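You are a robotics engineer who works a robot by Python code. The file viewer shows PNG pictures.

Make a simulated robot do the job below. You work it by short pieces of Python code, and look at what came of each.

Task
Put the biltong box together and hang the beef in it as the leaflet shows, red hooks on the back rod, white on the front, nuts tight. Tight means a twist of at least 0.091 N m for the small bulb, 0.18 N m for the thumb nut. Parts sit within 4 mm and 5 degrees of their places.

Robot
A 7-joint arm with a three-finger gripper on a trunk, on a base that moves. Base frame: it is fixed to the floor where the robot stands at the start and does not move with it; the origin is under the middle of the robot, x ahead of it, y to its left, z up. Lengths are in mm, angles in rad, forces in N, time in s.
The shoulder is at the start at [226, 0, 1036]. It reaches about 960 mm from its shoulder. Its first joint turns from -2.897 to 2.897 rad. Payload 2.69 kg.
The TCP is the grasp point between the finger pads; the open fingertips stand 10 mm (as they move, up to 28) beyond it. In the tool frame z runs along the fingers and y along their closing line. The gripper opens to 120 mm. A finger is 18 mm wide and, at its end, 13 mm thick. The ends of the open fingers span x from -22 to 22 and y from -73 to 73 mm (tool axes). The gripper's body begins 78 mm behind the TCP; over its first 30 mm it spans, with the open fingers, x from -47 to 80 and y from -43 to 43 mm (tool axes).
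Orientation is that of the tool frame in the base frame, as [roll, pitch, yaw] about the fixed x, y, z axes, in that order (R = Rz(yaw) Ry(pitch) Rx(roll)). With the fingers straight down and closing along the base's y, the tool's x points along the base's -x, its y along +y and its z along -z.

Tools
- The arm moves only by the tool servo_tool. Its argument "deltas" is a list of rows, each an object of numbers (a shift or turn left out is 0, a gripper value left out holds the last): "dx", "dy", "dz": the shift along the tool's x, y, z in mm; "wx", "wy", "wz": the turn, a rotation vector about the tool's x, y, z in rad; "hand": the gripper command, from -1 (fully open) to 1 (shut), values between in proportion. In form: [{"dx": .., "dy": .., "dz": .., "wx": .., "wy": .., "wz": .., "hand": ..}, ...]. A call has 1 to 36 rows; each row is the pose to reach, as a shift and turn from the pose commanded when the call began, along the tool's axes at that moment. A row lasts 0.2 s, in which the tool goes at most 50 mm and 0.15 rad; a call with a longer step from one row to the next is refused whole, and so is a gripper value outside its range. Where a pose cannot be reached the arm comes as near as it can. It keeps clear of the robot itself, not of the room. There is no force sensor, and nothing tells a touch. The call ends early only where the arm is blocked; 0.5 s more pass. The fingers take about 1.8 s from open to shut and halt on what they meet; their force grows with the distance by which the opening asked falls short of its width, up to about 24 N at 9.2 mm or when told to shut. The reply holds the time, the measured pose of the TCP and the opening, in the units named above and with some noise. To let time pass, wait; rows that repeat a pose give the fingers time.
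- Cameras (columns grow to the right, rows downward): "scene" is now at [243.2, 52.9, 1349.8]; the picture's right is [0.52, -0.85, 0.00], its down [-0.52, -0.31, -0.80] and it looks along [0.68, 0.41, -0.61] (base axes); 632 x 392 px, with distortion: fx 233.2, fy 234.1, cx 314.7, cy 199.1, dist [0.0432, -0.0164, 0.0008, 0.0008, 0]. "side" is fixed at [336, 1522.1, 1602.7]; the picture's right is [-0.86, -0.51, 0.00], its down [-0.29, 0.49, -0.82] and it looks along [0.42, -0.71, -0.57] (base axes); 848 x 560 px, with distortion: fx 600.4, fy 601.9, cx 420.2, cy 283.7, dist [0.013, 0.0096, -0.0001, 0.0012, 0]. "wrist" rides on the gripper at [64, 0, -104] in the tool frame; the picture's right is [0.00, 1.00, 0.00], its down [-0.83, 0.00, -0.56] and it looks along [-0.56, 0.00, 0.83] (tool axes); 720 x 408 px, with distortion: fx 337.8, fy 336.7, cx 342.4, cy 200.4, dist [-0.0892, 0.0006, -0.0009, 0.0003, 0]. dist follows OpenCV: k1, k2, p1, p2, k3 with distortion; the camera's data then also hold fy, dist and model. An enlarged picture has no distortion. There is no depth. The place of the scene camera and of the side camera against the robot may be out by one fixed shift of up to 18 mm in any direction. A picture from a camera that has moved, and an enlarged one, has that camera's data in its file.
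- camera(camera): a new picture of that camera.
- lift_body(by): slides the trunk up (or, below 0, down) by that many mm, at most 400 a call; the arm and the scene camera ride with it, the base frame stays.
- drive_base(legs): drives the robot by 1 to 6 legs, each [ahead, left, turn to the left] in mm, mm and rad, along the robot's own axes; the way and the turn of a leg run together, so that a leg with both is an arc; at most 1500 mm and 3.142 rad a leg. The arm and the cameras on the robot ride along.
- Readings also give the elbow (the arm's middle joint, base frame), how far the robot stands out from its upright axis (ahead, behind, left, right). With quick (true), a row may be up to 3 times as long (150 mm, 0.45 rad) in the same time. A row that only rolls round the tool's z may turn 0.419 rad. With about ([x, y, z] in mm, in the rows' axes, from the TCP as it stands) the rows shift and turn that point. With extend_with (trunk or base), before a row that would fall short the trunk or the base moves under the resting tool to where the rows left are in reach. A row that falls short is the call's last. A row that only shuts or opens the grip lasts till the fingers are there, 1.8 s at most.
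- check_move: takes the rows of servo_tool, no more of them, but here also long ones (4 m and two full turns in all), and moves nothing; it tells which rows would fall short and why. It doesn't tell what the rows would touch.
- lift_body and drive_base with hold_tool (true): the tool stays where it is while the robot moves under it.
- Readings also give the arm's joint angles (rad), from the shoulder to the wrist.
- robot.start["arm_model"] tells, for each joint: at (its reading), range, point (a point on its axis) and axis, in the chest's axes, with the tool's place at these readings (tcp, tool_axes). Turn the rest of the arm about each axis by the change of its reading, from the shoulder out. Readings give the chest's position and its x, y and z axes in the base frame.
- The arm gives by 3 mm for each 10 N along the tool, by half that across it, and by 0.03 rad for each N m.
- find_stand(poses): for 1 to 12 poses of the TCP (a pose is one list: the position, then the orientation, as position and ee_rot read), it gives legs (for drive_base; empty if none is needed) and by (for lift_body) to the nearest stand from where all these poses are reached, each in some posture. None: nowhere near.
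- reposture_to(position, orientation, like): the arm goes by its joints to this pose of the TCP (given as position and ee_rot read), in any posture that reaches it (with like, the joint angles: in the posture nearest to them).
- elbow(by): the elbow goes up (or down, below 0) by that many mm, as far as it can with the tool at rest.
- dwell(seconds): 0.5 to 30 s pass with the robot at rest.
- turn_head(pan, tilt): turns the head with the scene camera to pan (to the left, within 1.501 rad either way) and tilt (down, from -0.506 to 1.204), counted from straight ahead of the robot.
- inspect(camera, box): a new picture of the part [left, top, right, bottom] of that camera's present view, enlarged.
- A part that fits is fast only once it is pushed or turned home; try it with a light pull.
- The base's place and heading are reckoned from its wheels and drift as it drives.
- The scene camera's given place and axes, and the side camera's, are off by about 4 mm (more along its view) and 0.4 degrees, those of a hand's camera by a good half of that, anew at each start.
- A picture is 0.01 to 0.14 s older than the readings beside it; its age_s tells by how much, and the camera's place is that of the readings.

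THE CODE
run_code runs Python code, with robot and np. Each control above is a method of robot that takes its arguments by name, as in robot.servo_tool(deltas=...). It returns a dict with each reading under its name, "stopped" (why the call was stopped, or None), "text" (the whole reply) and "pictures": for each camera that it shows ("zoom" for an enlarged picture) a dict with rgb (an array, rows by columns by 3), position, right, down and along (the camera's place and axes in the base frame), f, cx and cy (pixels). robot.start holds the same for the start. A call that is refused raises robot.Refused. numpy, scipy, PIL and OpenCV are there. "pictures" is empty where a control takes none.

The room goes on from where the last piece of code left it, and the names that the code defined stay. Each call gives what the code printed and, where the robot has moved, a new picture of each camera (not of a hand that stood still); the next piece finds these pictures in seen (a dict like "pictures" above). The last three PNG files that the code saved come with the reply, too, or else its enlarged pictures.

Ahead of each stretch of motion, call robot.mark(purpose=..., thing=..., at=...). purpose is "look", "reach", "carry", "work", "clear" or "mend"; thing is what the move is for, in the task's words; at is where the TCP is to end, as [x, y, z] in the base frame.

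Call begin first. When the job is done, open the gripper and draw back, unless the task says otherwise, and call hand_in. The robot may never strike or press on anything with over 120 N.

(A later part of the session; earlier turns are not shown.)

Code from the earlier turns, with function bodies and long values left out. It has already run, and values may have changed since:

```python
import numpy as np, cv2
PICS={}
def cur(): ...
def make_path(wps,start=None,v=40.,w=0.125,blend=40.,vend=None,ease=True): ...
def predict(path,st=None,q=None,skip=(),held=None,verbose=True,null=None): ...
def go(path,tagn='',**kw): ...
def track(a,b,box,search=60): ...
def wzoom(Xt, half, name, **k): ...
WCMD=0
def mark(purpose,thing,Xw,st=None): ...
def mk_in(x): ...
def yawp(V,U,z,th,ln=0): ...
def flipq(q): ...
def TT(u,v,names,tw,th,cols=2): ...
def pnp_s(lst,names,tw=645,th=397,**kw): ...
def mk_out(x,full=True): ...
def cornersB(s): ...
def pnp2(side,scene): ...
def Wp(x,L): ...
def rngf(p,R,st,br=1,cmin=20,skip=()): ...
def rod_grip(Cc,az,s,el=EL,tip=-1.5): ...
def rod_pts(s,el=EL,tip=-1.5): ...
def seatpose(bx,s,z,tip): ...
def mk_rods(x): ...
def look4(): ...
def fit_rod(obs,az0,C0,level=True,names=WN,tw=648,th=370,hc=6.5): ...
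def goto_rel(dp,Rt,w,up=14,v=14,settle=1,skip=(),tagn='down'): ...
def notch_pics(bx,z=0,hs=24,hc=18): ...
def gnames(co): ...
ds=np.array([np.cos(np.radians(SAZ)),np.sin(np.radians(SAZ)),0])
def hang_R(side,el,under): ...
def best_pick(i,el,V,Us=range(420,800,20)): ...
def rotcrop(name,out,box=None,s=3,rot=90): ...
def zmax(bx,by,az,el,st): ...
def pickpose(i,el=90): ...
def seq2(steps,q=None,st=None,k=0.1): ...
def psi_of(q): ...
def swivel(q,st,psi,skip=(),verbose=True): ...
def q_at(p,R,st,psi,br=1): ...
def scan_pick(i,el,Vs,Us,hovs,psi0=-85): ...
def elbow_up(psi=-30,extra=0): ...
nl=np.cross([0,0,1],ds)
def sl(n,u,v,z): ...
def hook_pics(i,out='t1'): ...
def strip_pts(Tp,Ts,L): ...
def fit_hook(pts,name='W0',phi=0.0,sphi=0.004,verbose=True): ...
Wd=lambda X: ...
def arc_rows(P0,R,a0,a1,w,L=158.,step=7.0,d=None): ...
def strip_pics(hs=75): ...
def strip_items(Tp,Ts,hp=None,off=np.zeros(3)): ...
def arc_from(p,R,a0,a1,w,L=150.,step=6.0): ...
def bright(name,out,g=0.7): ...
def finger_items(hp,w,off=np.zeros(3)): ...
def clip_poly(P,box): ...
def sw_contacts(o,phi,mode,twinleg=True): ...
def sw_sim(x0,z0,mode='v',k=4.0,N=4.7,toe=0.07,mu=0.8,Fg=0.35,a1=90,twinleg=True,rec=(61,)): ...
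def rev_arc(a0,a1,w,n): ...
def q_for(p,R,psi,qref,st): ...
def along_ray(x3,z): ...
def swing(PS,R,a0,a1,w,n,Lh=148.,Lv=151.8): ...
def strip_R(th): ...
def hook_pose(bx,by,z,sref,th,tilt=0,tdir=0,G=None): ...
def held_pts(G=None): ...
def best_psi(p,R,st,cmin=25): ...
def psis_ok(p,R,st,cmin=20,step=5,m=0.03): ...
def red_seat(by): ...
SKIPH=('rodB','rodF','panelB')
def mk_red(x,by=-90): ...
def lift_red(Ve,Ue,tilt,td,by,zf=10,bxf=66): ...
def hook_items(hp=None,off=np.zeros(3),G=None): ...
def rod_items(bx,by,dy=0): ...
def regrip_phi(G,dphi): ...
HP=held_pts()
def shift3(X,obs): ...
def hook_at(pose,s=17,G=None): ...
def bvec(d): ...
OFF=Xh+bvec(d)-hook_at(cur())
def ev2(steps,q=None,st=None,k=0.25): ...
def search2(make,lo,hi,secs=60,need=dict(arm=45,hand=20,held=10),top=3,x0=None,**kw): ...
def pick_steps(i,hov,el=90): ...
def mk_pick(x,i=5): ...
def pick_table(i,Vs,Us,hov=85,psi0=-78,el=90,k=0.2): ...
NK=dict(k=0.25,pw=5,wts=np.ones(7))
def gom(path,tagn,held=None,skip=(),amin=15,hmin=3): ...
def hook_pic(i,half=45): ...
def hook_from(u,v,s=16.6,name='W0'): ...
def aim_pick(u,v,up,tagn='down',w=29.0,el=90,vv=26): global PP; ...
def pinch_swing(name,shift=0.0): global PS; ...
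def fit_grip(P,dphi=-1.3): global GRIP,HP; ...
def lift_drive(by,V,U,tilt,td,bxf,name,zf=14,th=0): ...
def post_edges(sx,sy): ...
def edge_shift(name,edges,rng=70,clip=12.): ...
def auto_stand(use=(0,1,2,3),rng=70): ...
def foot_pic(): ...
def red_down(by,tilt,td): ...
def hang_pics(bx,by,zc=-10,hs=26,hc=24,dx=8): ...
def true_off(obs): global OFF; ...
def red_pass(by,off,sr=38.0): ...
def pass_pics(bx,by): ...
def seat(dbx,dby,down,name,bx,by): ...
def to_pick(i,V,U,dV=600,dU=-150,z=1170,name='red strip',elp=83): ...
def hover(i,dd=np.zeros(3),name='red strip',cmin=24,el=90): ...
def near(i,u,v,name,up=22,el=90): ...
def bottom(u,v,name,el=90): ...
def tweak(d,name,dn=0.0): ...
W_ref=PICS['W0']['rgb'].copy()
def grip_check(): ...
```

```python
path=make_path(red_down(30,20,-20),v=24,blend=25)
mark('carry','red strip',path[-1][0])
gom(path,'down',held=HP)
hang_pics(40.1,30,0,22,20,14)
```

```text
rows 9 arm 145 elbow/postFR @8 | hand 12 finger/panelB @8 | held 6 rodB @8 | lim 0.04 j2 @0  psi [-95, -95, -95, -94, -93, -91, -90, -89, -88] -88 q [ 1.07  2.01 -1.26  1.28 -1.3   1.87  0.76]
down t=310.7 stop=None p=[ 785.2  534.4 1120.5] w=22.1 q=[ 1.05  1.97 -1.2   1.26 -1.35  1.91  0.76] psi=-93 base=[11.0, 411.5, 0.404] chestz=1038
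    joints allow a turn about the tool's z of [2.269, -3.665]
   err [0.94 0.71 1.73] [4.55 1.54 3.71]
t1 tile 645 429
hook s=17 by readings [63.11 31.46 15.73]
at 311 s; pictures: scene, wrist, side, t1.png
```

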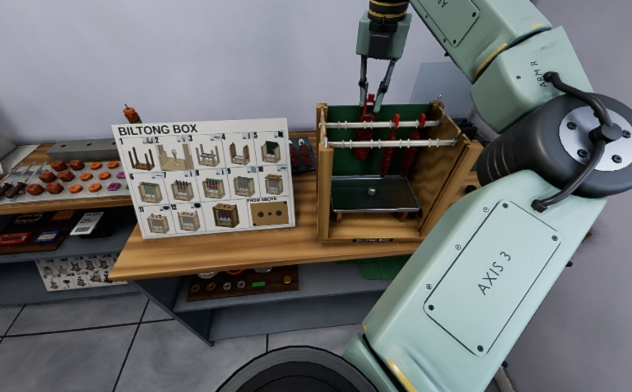

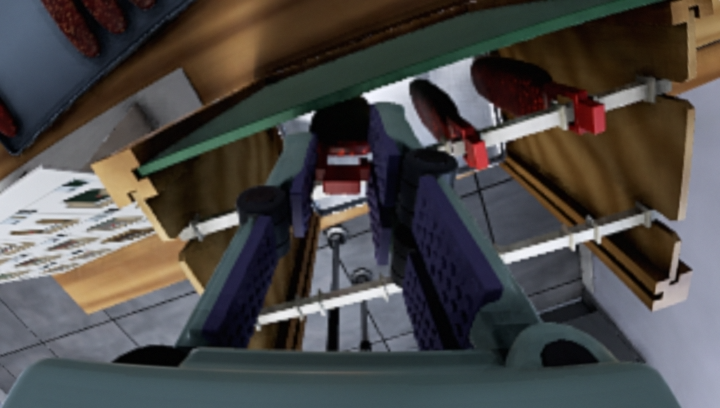

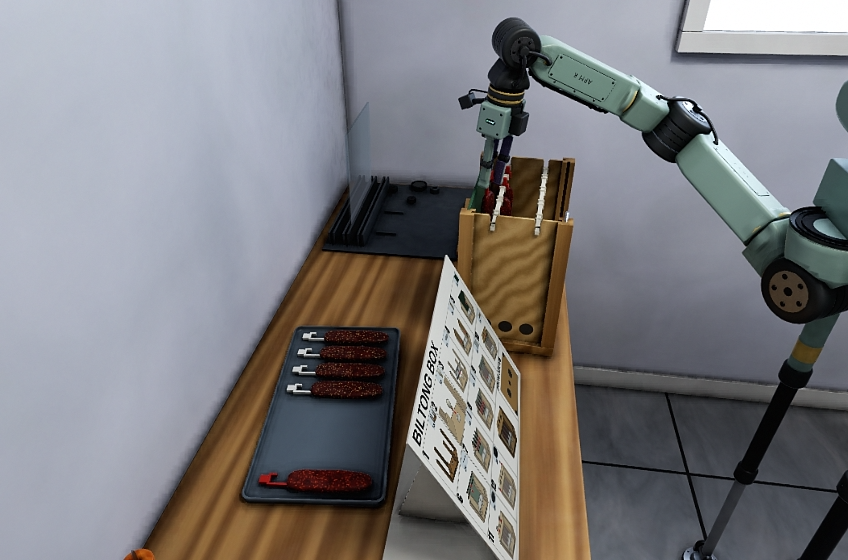

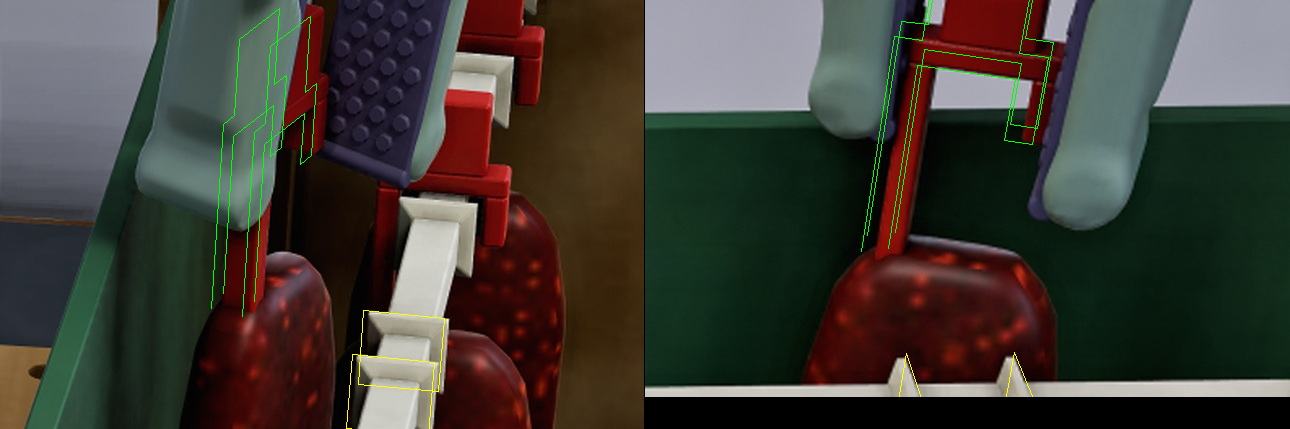

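```python
true_off([('A0',12,-9),('B0',17,0)])
path=make_path(red_pass(30,OFF,37.7),v=11,blend=2)
mark('carry','red strip',path[-1][0])
gom(path,'pass',skip=SKIPH)
pass_pics(40.1,30)
```

```text
offset [-1.63 -2.04  0.73] res [ 0.1  0.4  0.1 -0.3]
  true hook [61.49 29.42 16.46] true-cmd [-0.51 -1.58  2.46]
  rows 14 arm 134 fore/postFR @2 | hand 67 finger/postBL @2  | lim 0.09 j2 @12  psi [-91, -89, -85, -83, -81, -80, -79] -79 q [ 1.08  2.07 -1.38  1.35 -1.23  1.89  2.  ]
pass t=313.9 stop=None p=[ 760.4  525.  1099.6] w=22.1 q=[ 1.07  2.04 -1.34  1.34 -1.27  1.93  2.  ] psi=-82 base=[10.9, 411.5, 0.404] chestz=1037
    joints allow a turn about the tool's z of [1.047, -4.887]
   err [-1.52 -0.91  2.59] [ 1.12  5.03 -1.72]
t1 tile 648 429
hook s=17 by readings [38.39 31.26 -5.17]
at 314 s; pictures: scene, wrist, side, t1.png
```

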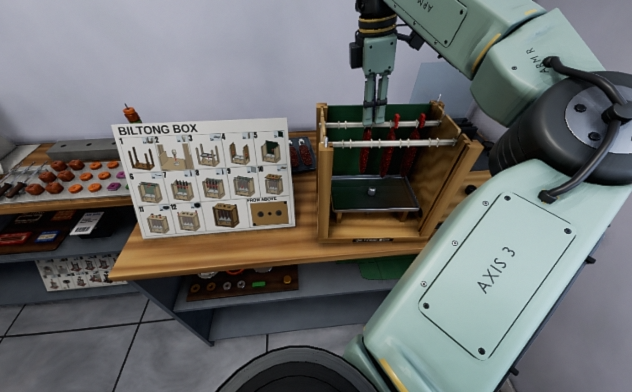

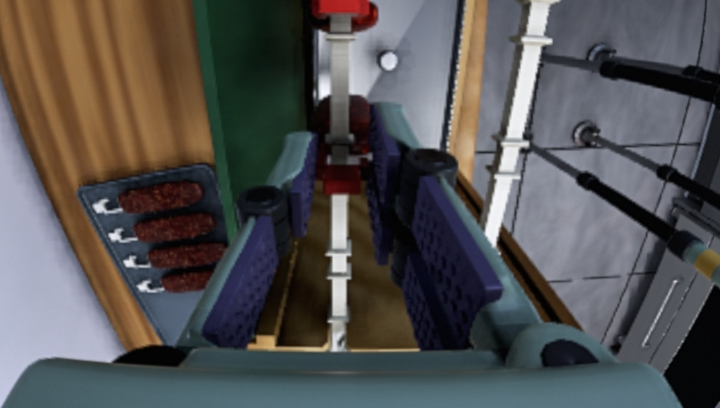

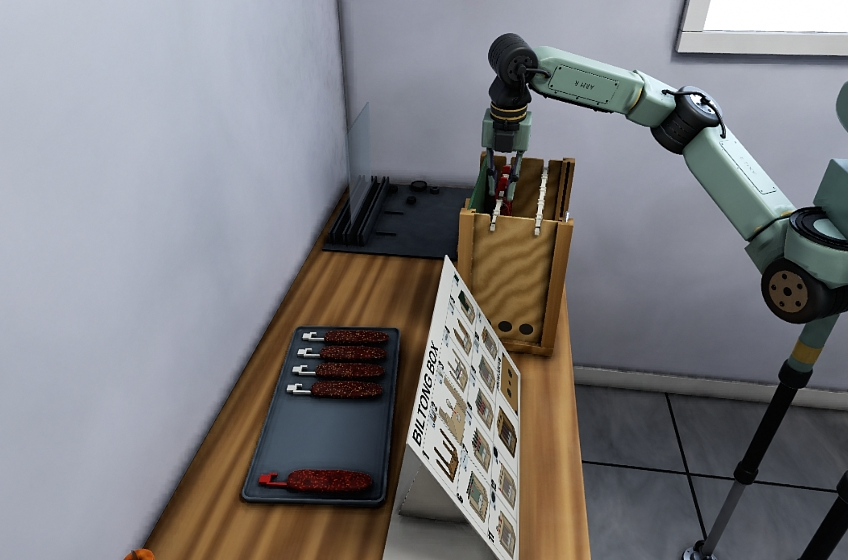

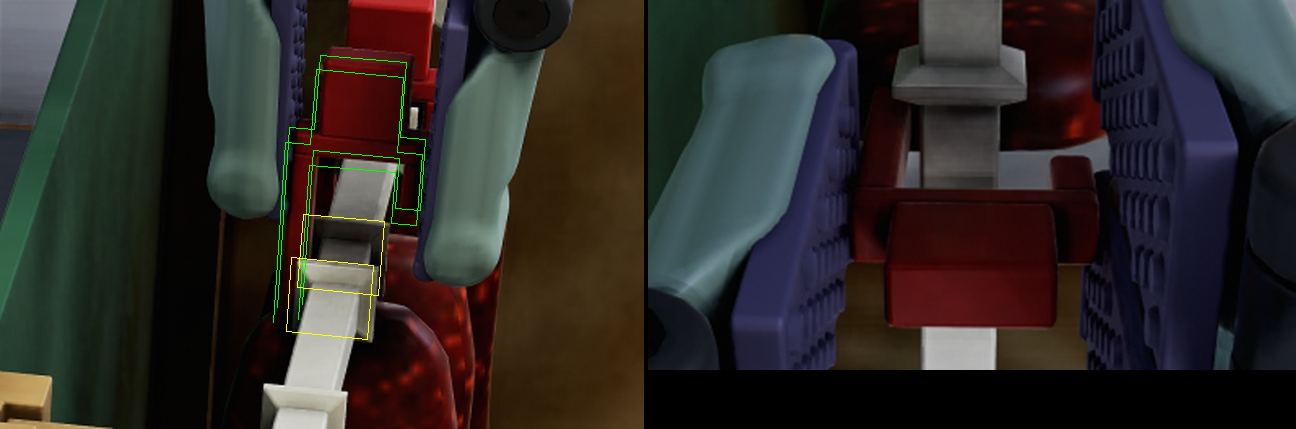

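```python
seat(1.5,0.4,18.0,'red strip',40.1,30)
```

```text
seat t=314.7 stop=None p=[ 763.3  527.  1082.6] w=22.1 q=[ 1.07  2.02 -1.35  1.37 -1.28  1.9   2.02] psi=-82 base=[11.0, 411.5, 0.404] chestz=1037
    joints allow a turn about the tool's z of [1.047, -5.061]
   err [0.09 0.23 3.59] [-0.78  4.39  0.28]
open t=315.4 stop=None p=[ 763.7  527.  1082.9] w=30.5 q=[ 1.07  2.02 -1.35  1.37 -1.28  1.9   2.02] psi=-82 base=[11.0, 411.5, 0.404] chestz=1037
    joints allow a turn about the tool's z of [1.047, -5.061]
   err [0.49 0.23 3.89] [-0.78  4.39  0.28]
t1 tile 432 282
at 315 s; pictures: scene, wrist, side, t1.png
```

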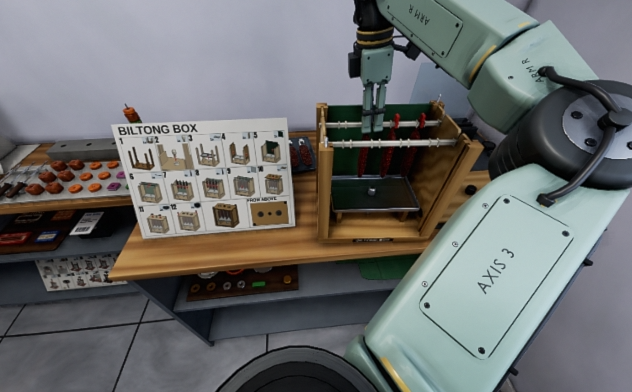

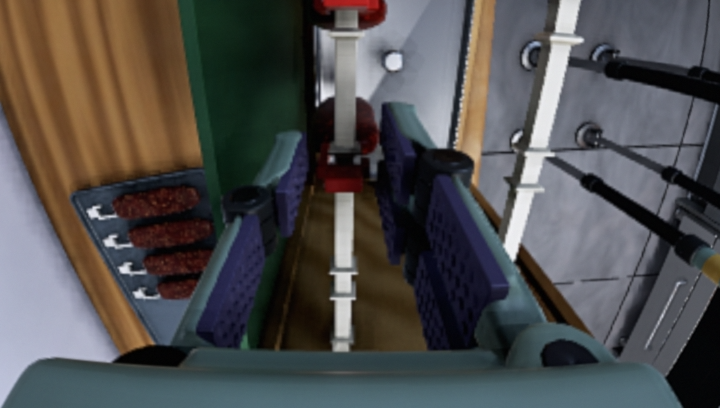

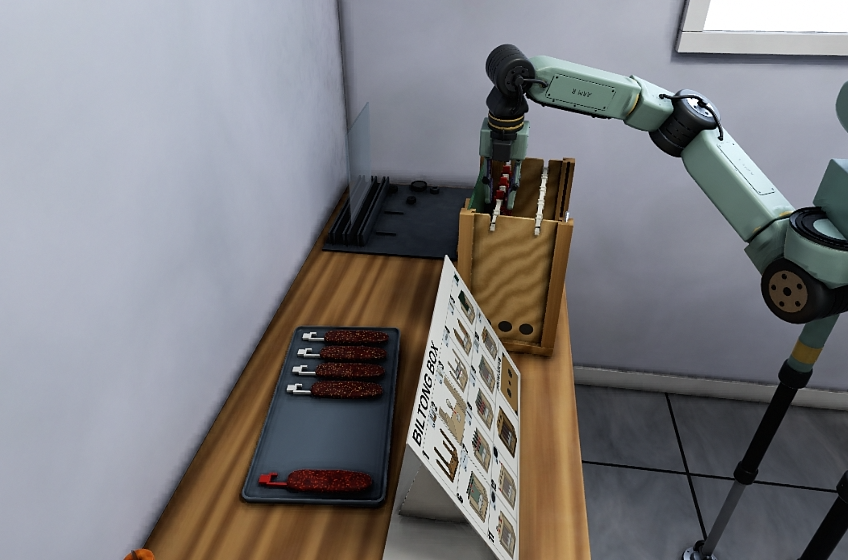

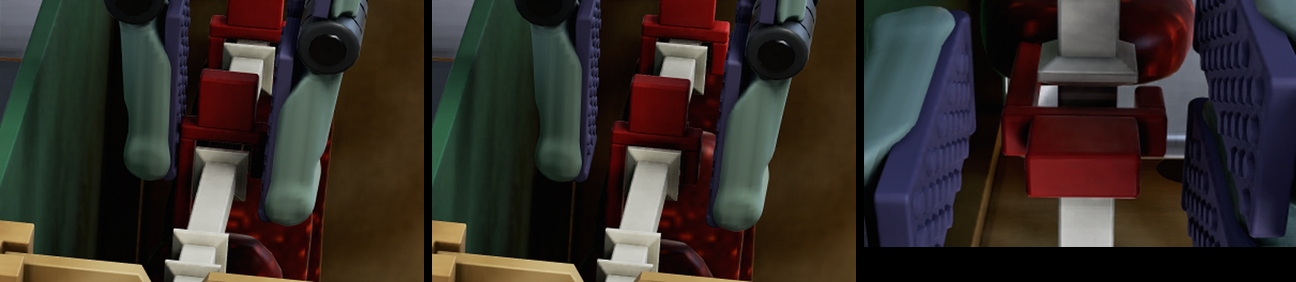

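```python
if to_pick(7,603,840): hover(7)
```

```text
rows 17 arm 125 elbow/studFL @16 | hand 58 finger/postBL @10  | lim 0.04 j6 @16  psi [-81, -82, -83, -85, -86, -88, -89, -90, -90] -90 q [ 0.69  2.08 -1.34  0.75 -1.36  1.96  0.04]
out t=319.2 stop=None p=[ 829.8  599.9 1171.9] w=30.5 q=[ 0.68  2.07 -1.3   0.73 -1.41  1.99  0.04] psi=-93 base=[11.0, 411.5, 0.404] chestz=1037
    joints allow a turn about the tool's z of [2.967, -2.967]
   err [-0.21  0.72  1.9 ] [ 2.35  5.03 -3.81]
  drive: arm 57 elbow/studFL @2 | hand 71 finger/postBL @0  | base 42 end shoulder [603. 840.] -0.0
drive t=323.3 stop=None p=[ 854.8 1082.8 1171.5] w=30.5 q=[ 0.68  2.06 -1.3   0.73 -1.41  1.99  0.04] psi=-93 base=[38.1, 900.4, 0.39] chestz=1036
   shoulder [ 600.45  825.37 1036.4 ] heading -0.1
  hover 125
  rows 8 arm 35 fore/leaf5 @7 | hand 67 hand/wallB @7  | lim 0.05 j6 @0  psi [-93, -92, -91, -90, -89, -88, -87, -86] -86 q [ 0.78  1.78 -1.51  1.13 -1.4   1.72  0.25]
hover t=325.8 stop=None p=[ 864.4 1114.4  939.7] w=29.4 q=[ 0.77  1.75 -1.44  1.12 -1.47  1.76  0.25] psi=-91 base=[38.1, 900.7, 0.39] chestz=1038
    joints allow a turn about the tool's z of [2.793, -3.142]
   err [0.44 0.63 1.7 ] [-0.38 -2.53  4.8 ]
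   (np.float64(25.740100279973348), 'fore/leaf5')
  elbow: psi -91 -> -47  dz 110 clr 26 fore/leaf5 [ 0.68  2.13 -2.13  1.12 -0.82  1.39  0.08]
elbow t=327.4 stop=None p=[ 865.3 1115.7  938.6] w=29.4 q=[ 0.69  2.12 -2.1   1.12 -0.84  1.41  0.09] psi=-49 base=[38.1, 900.7, 0.39] chestz=1036
   arm clearance (np.float64(114.1704608205064), 'wrist/wallB')
at 327 s; pictures: scene, wrist, side, W0.png
```

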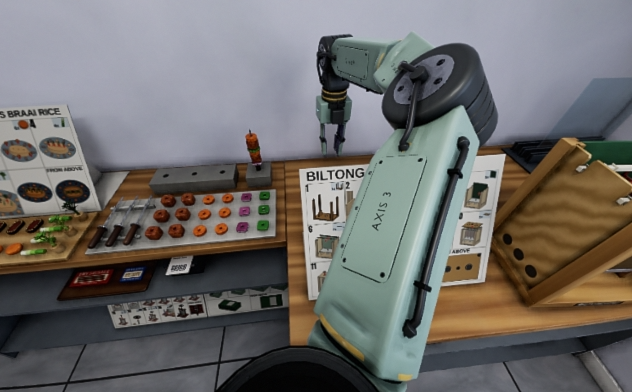

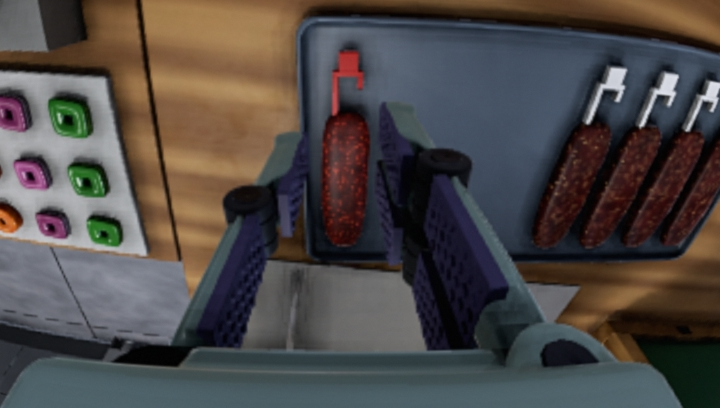

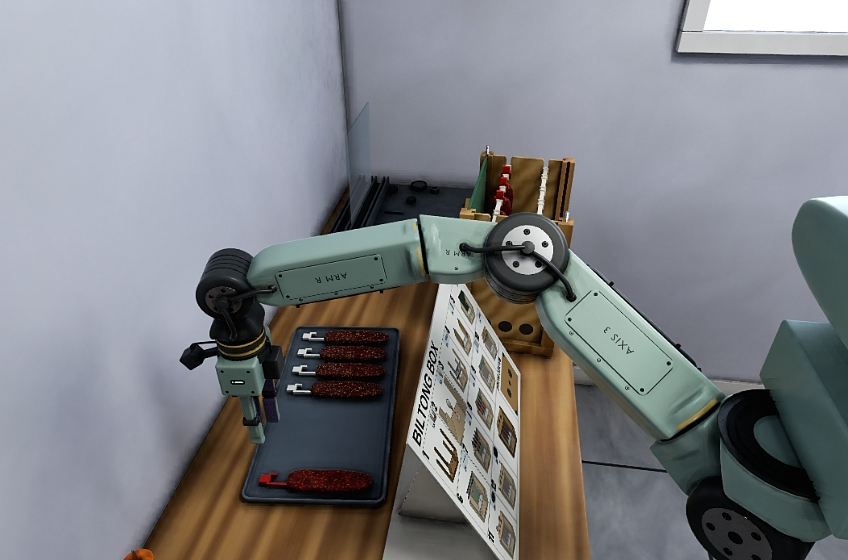

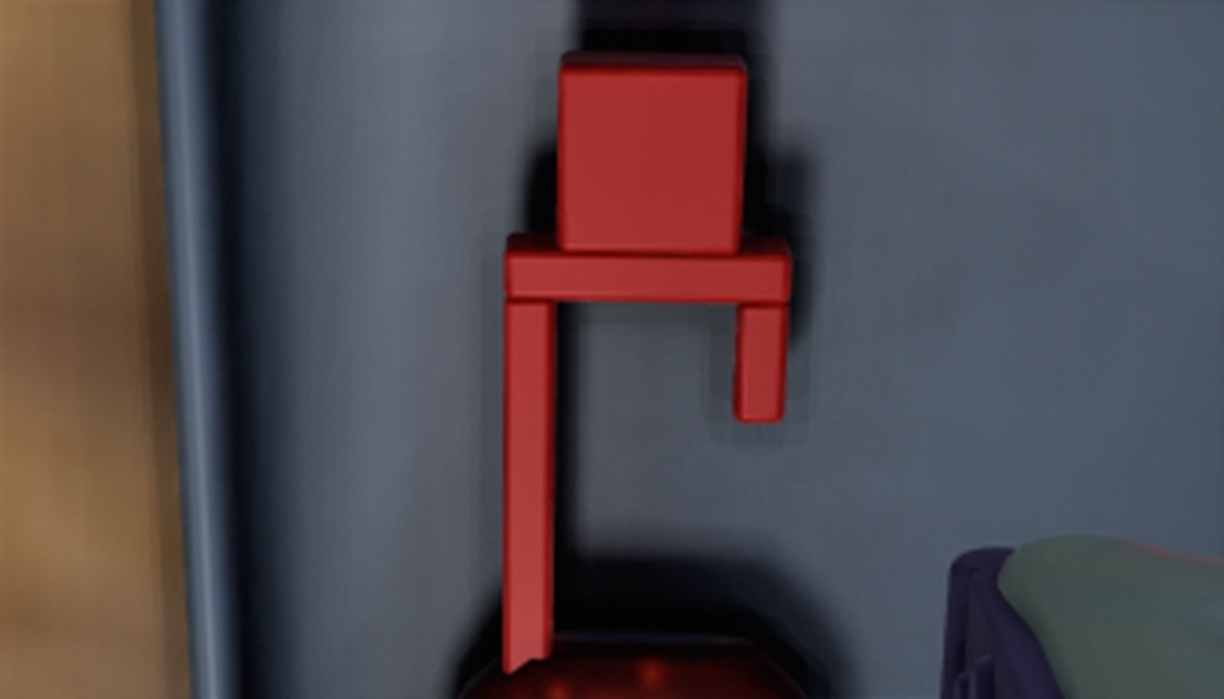

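```python
near(7,647,303,'red strip')
```

```text
to go: along -0.3 across -3.5 down 124.0
  rows 5 arm 42 fore/leaf5 @4 | hand 66 hand/wallB @4  | lim 0.08 j2 @0  psi [-51, -53, -55, -57, -58] -58 q [ 0.74  1.92 -2.01  1.2  -1.07  1.32  0.2 ]
down t=328.8 stop=None p=[ 867.8 1112.4  837. ] w=29.4 q=[ 0.74  1.91 -1.99  1.19 -1.09  1.33  0.2 ] psi=-60 base=[38.1, 900.7, 0.39] chestz=1036
    joints allow a turn about the tool's z of [2.967, -3.142]
   err [2.4  1.83 1.  ] [-1.1  -2.    1.83]
  now (np.float64(38.886828208497036), 'fore/leaf5') at the pinch (np.float64(17.834875275160357), 'fore/leaf5')
  elbow: psi -60 -> -36  dz 53 clr 39 fore/leaf5 [ 0.59  2.1  -2.4   1.19 -0.69  1.15  0.05]
elbow t=329.9 stop=None p=[ 866.5 1112.   838.5] w=29.4 q=[ 0.61  2.08 -2.36  1.2  -0.73  1.16  0.06] psi=-38 base=[38.1, 900.7, 0.39] chestz=1038
   arm clearance (np.float64(78.0197081877586), 'fore/leaf5')
at 330 s; pictures: scene, wrist, side, W0.png
```

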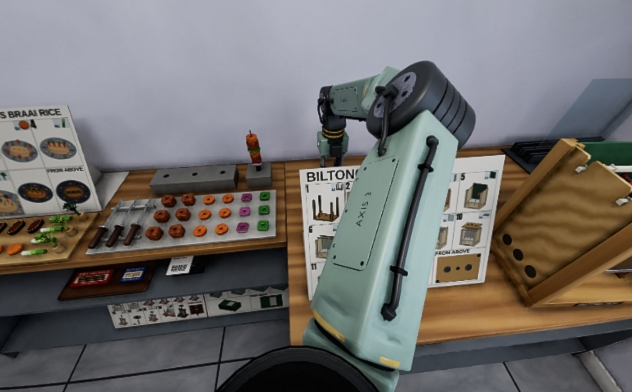

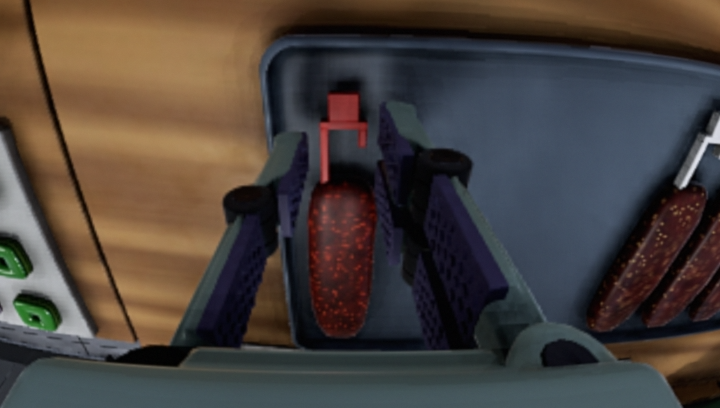

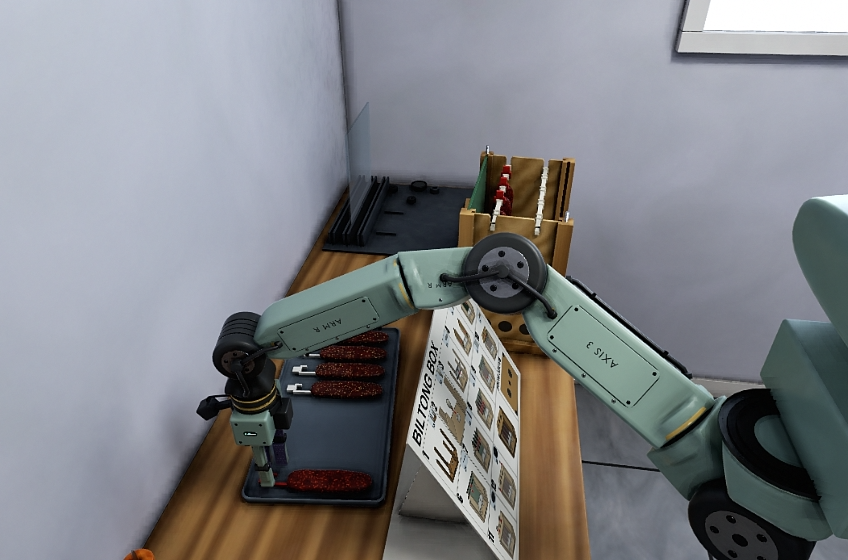

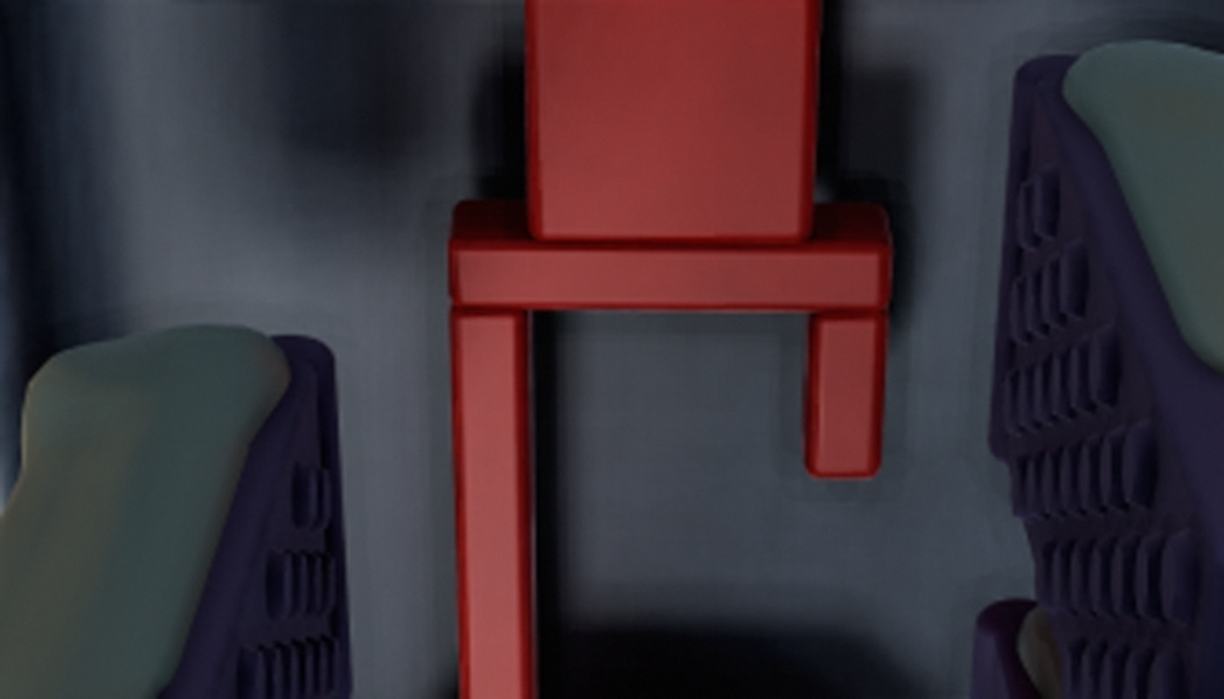

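```python
bottom(670,311,'red strip')
```

```text
to go: along -0.5 across -0.2 down 23.9
  rows 3 arm 55 fore/leaf5 @2 | hand 67 hand/wallB @0  | lim 0.11 j2 @0  psi [-40, -42, -43] -43 q [ 0.65  2.01 -2.28  1.21 -0.85  1.16  0.12]
down t=330.8 stop=None p=[ 867.4 1109.5  811.9] w=29.4 q=[ 0.64  2.02 -2.31  1.2  -0.81  1.15  0.1 ] psi=-41 base=[38.1, 900.7, 0.39] chestz=1037
    joints allow a turn about the tool's z of [2.967, -3.142]
   err [ 2.36 -0.6  -0.2 ] [-0.59 -2.4   2.45]
   (np.float64(59.071262043514), 'fore/leaf5')
at 331 s; pictures: scene, wrist, side, W0.png
```

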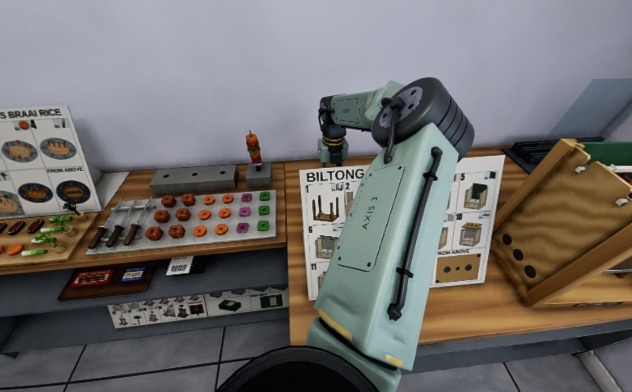

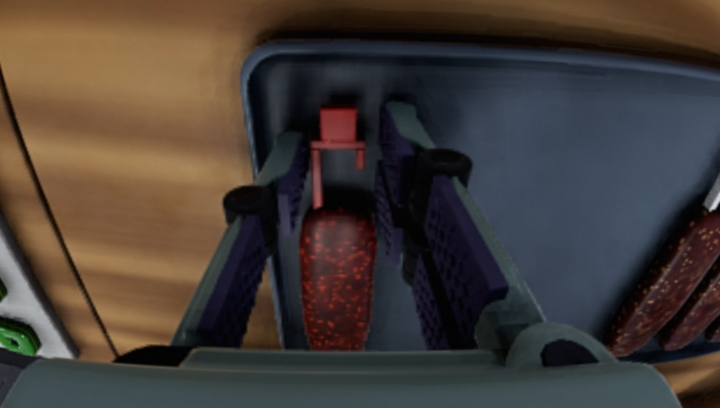

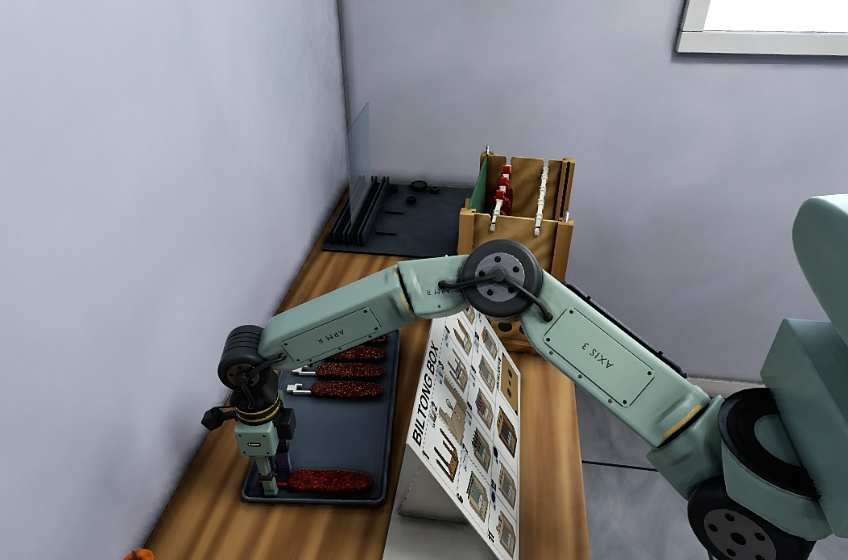

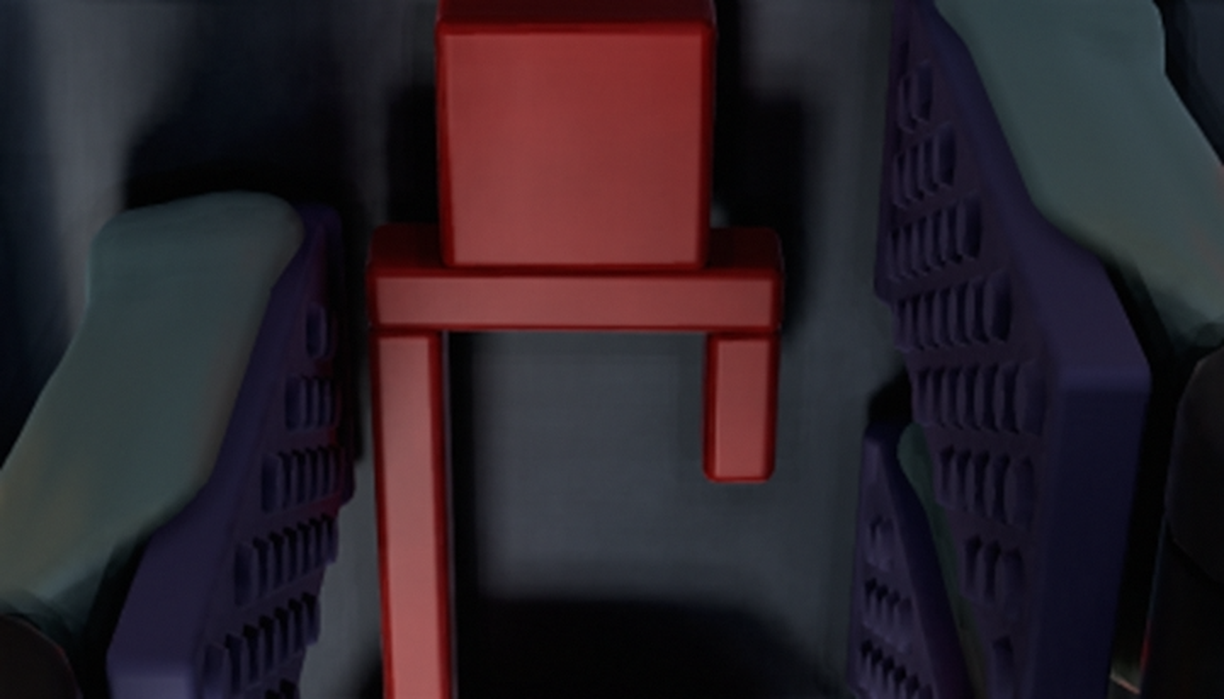

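```python
def tweak(d,name,dn=0.0,dz=0.0):
    p,R=cur(); Wp=PICS['W0']['rgb'].copy(); tg=p+d*ds+dn*nl+[0,0,dz]; mark('reach',name,tg); go([(tg,R,WCMD)],'shift')
    wzoom(np.array([2,0,24.]),80,'W0',scale=1.7,save=False); t=track(Wp,PICS['W0']['rgb'],[222,140,468,295],40); print('moved px',1.7*t[0],t[1])
tweak(1.1,'red strip',1.3,0.8)
```

```text
shift t=331.6 stop=None p=[ 867.2 1112.1  813.6] w=29.4 q=[ 0.65  2.01 -2.28  1.2  -0.84  1.16  0.11] psi=-43 base=[38.1, 900.7, 0.39] chestz=1037
    joints allow a turn about the tool's z of [2.967, -3.142]
   err [1.85 0.33 0.7 ] [-0.1  -3.27  2.45]
moved px [38.99 15.31] 0.9734574556350708
at 332 s; pictures: scene, wrist, side, 1035_zoom.png
```

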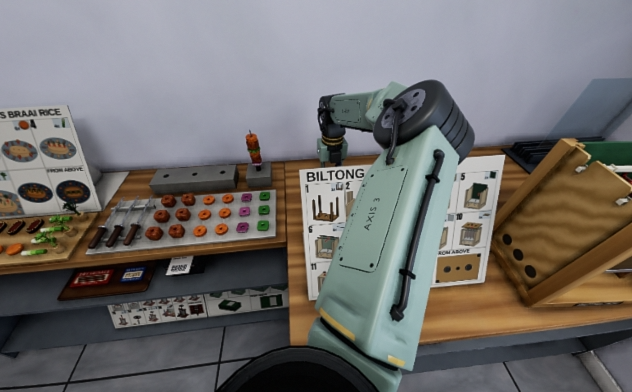

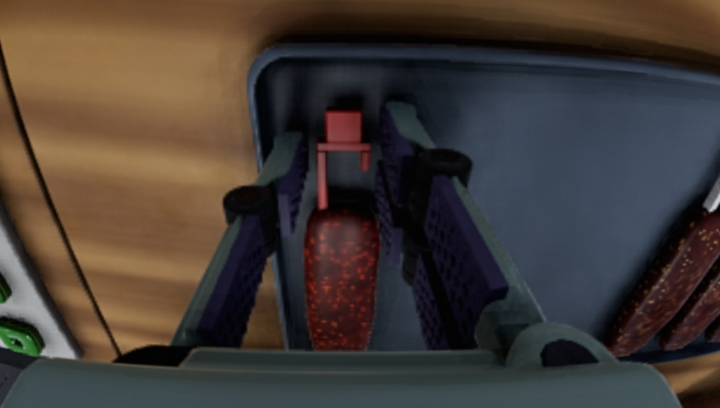

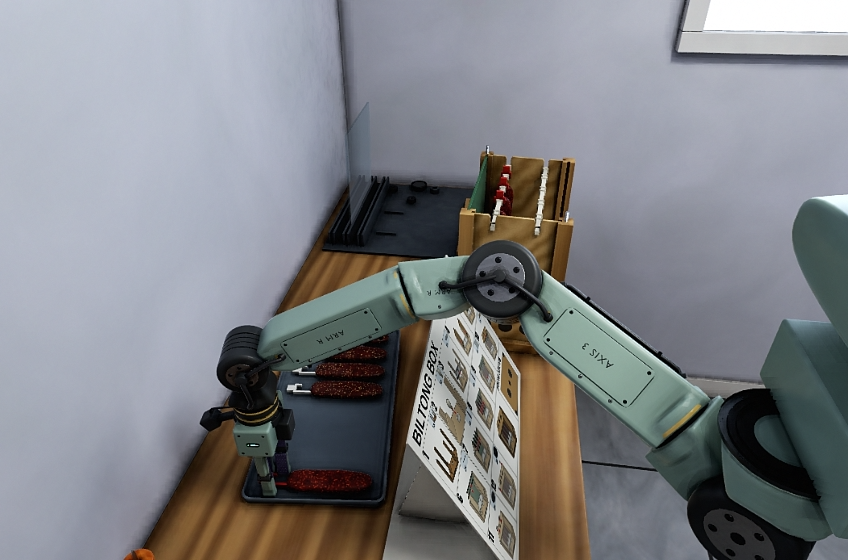

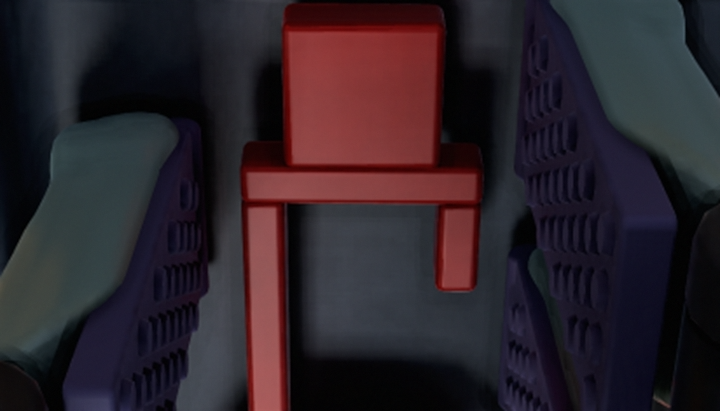

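```python
pinch_swing('red strip')
```

```text
rows 15 arm 50 fore/leaf5 @0 | hand 40 hand/leaf5 @14  | lim 0.15 j2 @9  psi [-47, -53, -57, -62, -65, -69, -72, -75] -75 q [ 1.22  1.97 -1.49  1.73 -1.16  1.59  0.41]
   [50, 55, 61, 67, 74, 80, 87, 93, 99, 103, 107, 110, 112, 113, 112]
swing t=335.3 stop=None p=[ 738.4 1037.3  965.7] w=22.0 q=[ 1.22  1.9  -1.43  1.73 -1.22  1.65  0.43] psi=-80 base=[38.1, 900.7, 0.39] chestz=1038
    joints allow a turn about the tool's z of [1.745, -3.491]
   err [ 1.47 -0.91  1.  ] [-0.59 -2.4   2.45]
(np.float64(103.62588129397687), 'fore/leaf5')
t1 tile 644 429
at 335 s; pictures: scene, wrist, side, W0.png, t1.png
```

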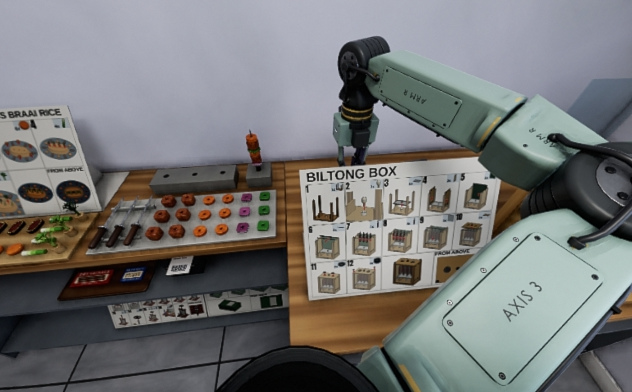

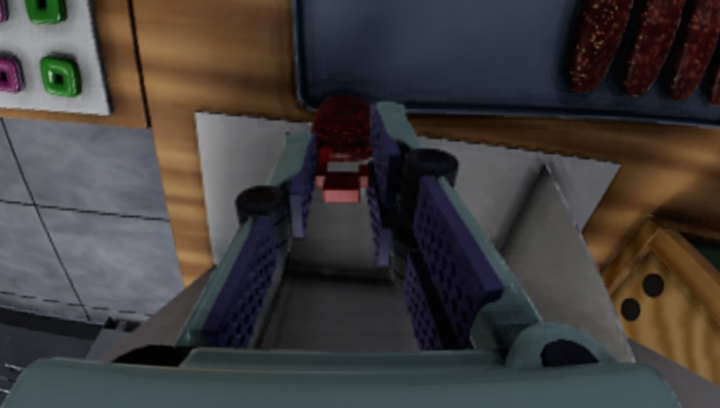

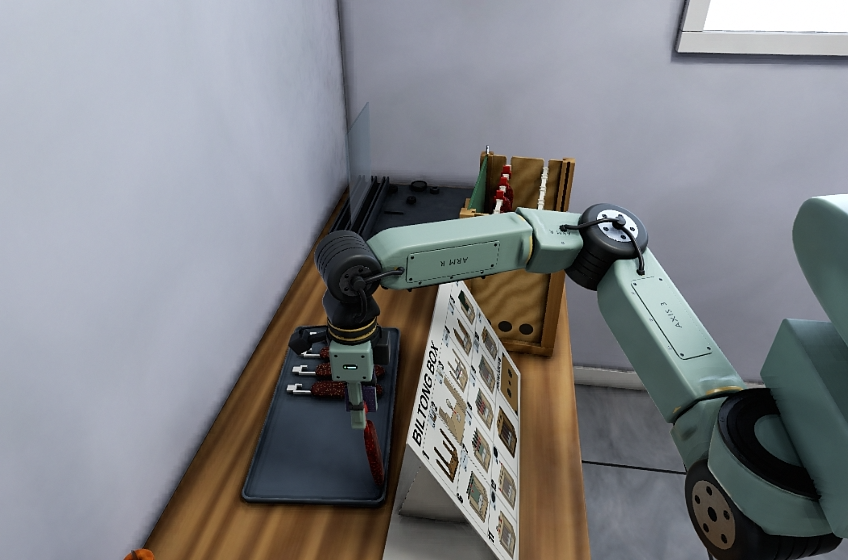

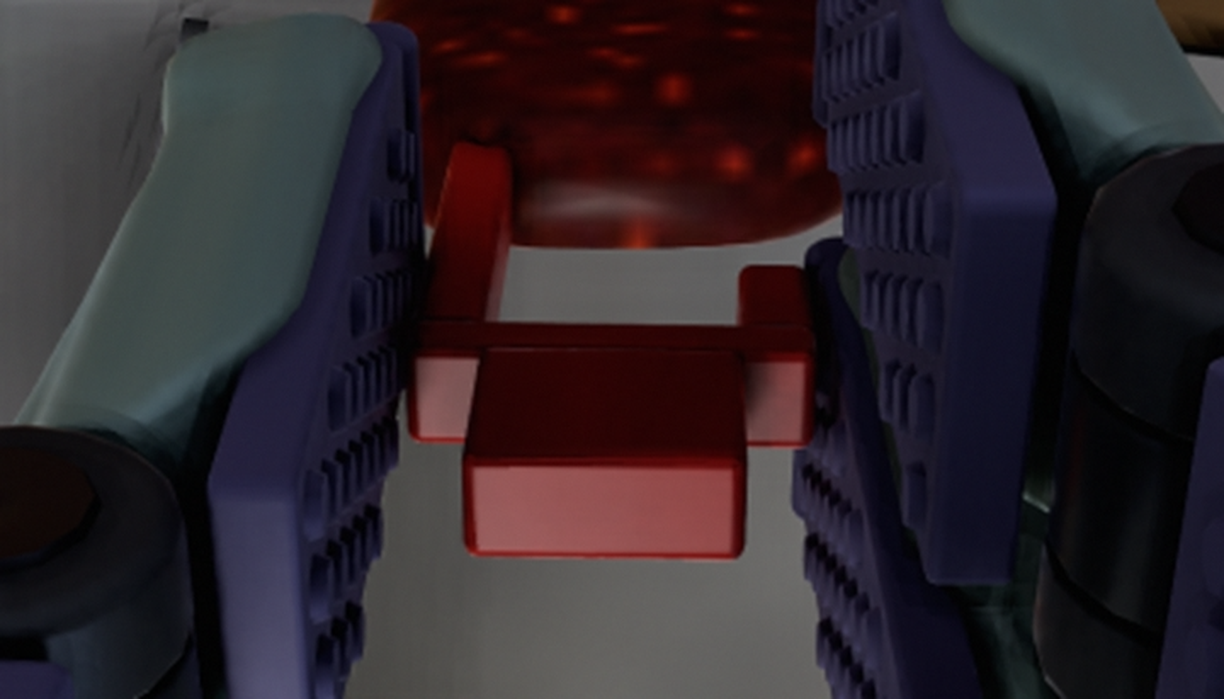

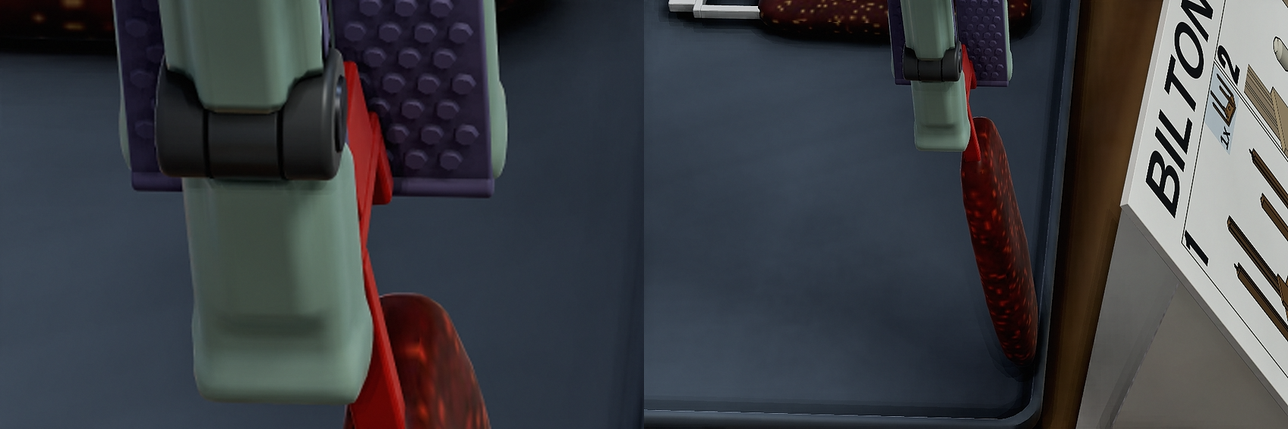

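```python
fit_grip([(462,459),(747,461),(464,556),(743,559),(815,353),(810,447),(408,442),(738,265),(806,266)])
if lift_drive(90,385,445,20,-20,68,'red strip'):
    auto_stand(); foot_pic()
```

```text
pivot in tool [-6.91 -0.17 17.9 ] yaw -1.2 phi 84.0 res 1.9
  leg end [array([-5. , 10.9, 26.5]), array([-10.5,  10.9,  25.8])]
  rows 12 arm 102 fore/leaf5 @0 | hand 40 hand/leaf5 @0 | held 16 leaf0 @0 | lim 0.00 j2 @11  psi [-81, -82, -83, -84, -87, -90] -92 q [ 1.19  2.16 -0.96  1.35 -1.34  1.85  0.45]
lift t=338.6 stop=None p=[ 764.8 1027.8 1273.1] w=22.0 q=[ 1.17  2.15 -0.95  1.33 -1.37  1.87  0.44] psi=-94 base=[38.1, 900.7, 0.39] chestz=1038
    joints allow a turn about the tool's z of [2.443, -3.316]
   err [ 3.93 -0.06  1.4 ] [2.38 1.45 2.3 ]
  drive: arm 140 elbow/studFL @4 | hand 161 finger/panelL @8 | held 15 postBL @8 | base 68 end shoulder [385. 445.] 0.0
drive t=342.2 stop=None p=[ 713.2  607.3 1273.1] w=22.0 q=[ 1.17  2.15 -0.95  1.33 -1.37  1.87  0.44] psi=-94 base=[-14.6, 474.1, 0.403] chestz=1038
   shoulder [ 388.09  452.77 1037.8 ] heading 0.4
   B0 [-8. -6.] 3.04   B1 [-4. -2.] 2.99   B2 [ 3. -6.] 3.03   B3 [ 2. -3.] 3.28
  pnp [-2.69  0.49  0.54] [-0.56 -0.16 -0.67] res px 1.2
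  stand [ 385.79  454.24 1037.8 ]
  foot by readings [ 71.52 103.24  15.19]
at 342 s; pictures: scene, wrist, side, posts.png, A1d.png
```

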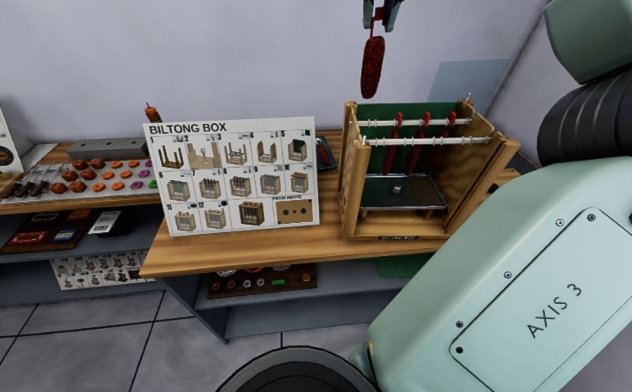

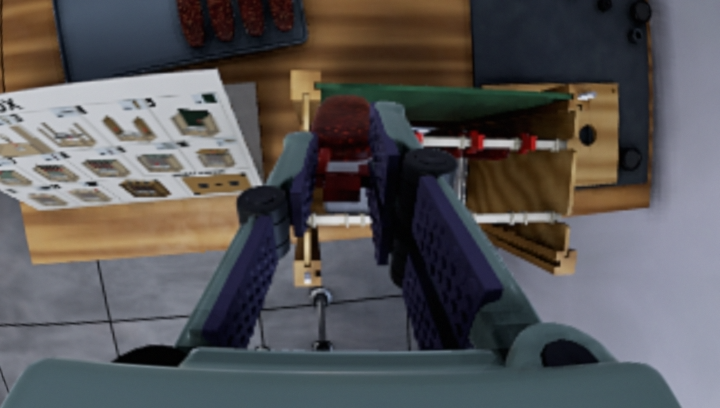

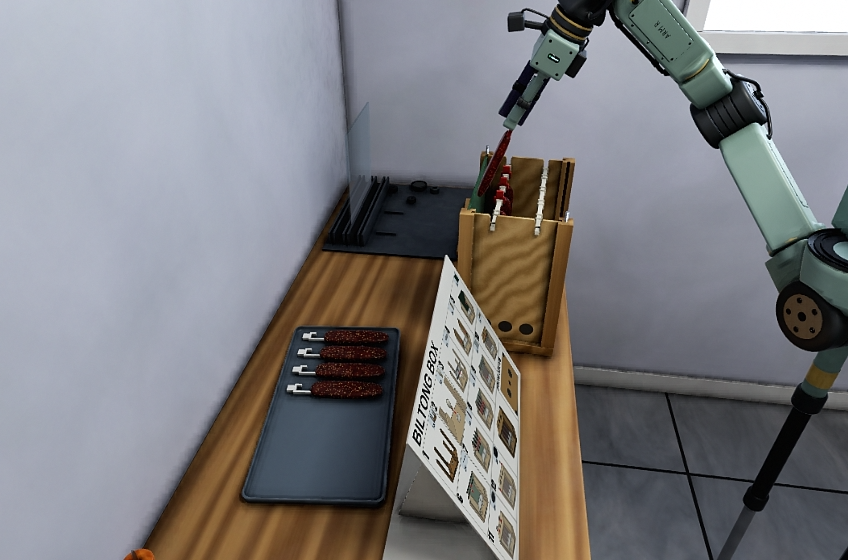

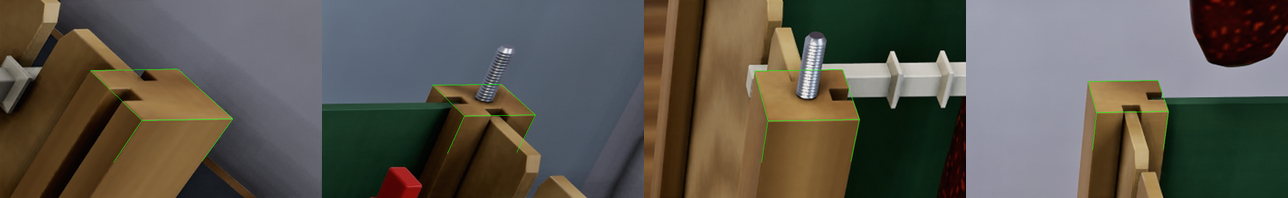

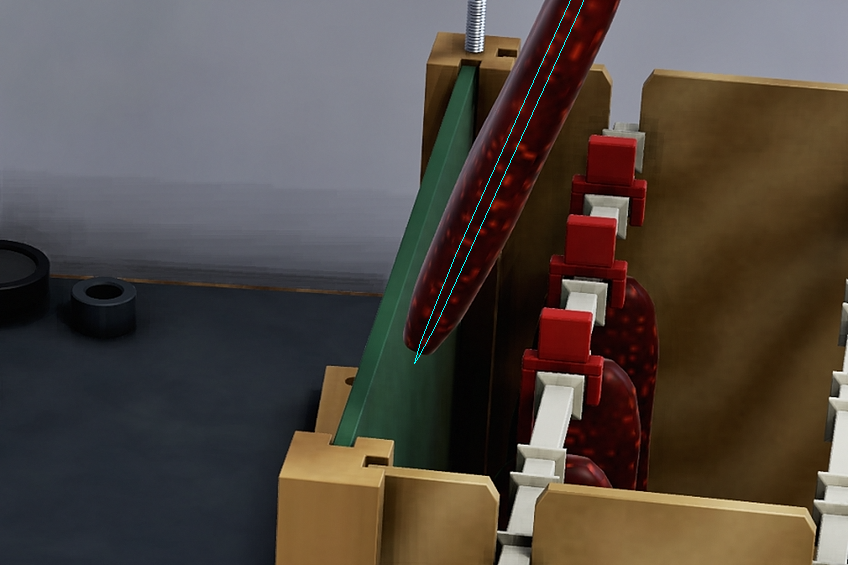

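```python
path=make_path(red_down(90,20,-20),v=24,blend=25)
mark('carry','red strip',path[-1][0])
predict(path,held=HP,null=NK)
if predict.res['held']>4: gom(path,'down',held=HP)
hang_pics(40.1,90,0,22,20,14)
```

```text
rows 9 arm 162 fore/studFL @8 | hand 10 finger/panelB @8 | held 6 rodB @8 | lim 0.03 j2 @0  psi [-94, -95, -95, -94, -93, -92, -91, -89, -89] -89 q [ 1.05  2.   -1.27  1.22 -1.31  1.87  0.71]
  rows 9 arm 162 fore/studFL @8 | hand 10 finger/panelB @8 | held 6 rodB @8 | lim 0.03 j2 @0  psi [-94, -95, -95, -94, -93, -92, -91, -89, -89] -89 q [ 1.05  2.   -1.27  1.22 -1.31  1.87  0.71]
down t=344.9 stop=None p=[ 770.5  589.2 1117.5] w=22.0 q=[ 1.04  1.97 -1.23  1.22 -1.35  1.9   0.71] psi=-92 base=[-14.6, 473.8, 0.403] chestz=1038
    joints allow a turn about the tool's z of [2.269, -3.665]
   err [ 0.23 -1.    0.26] [-0.81 -0.17  4.65]
t1 tile 645 429
hook s=17 by readings [61.88 89.95 14.26]
at 345 s; pictures: scene, wrist, side, t1.png
```

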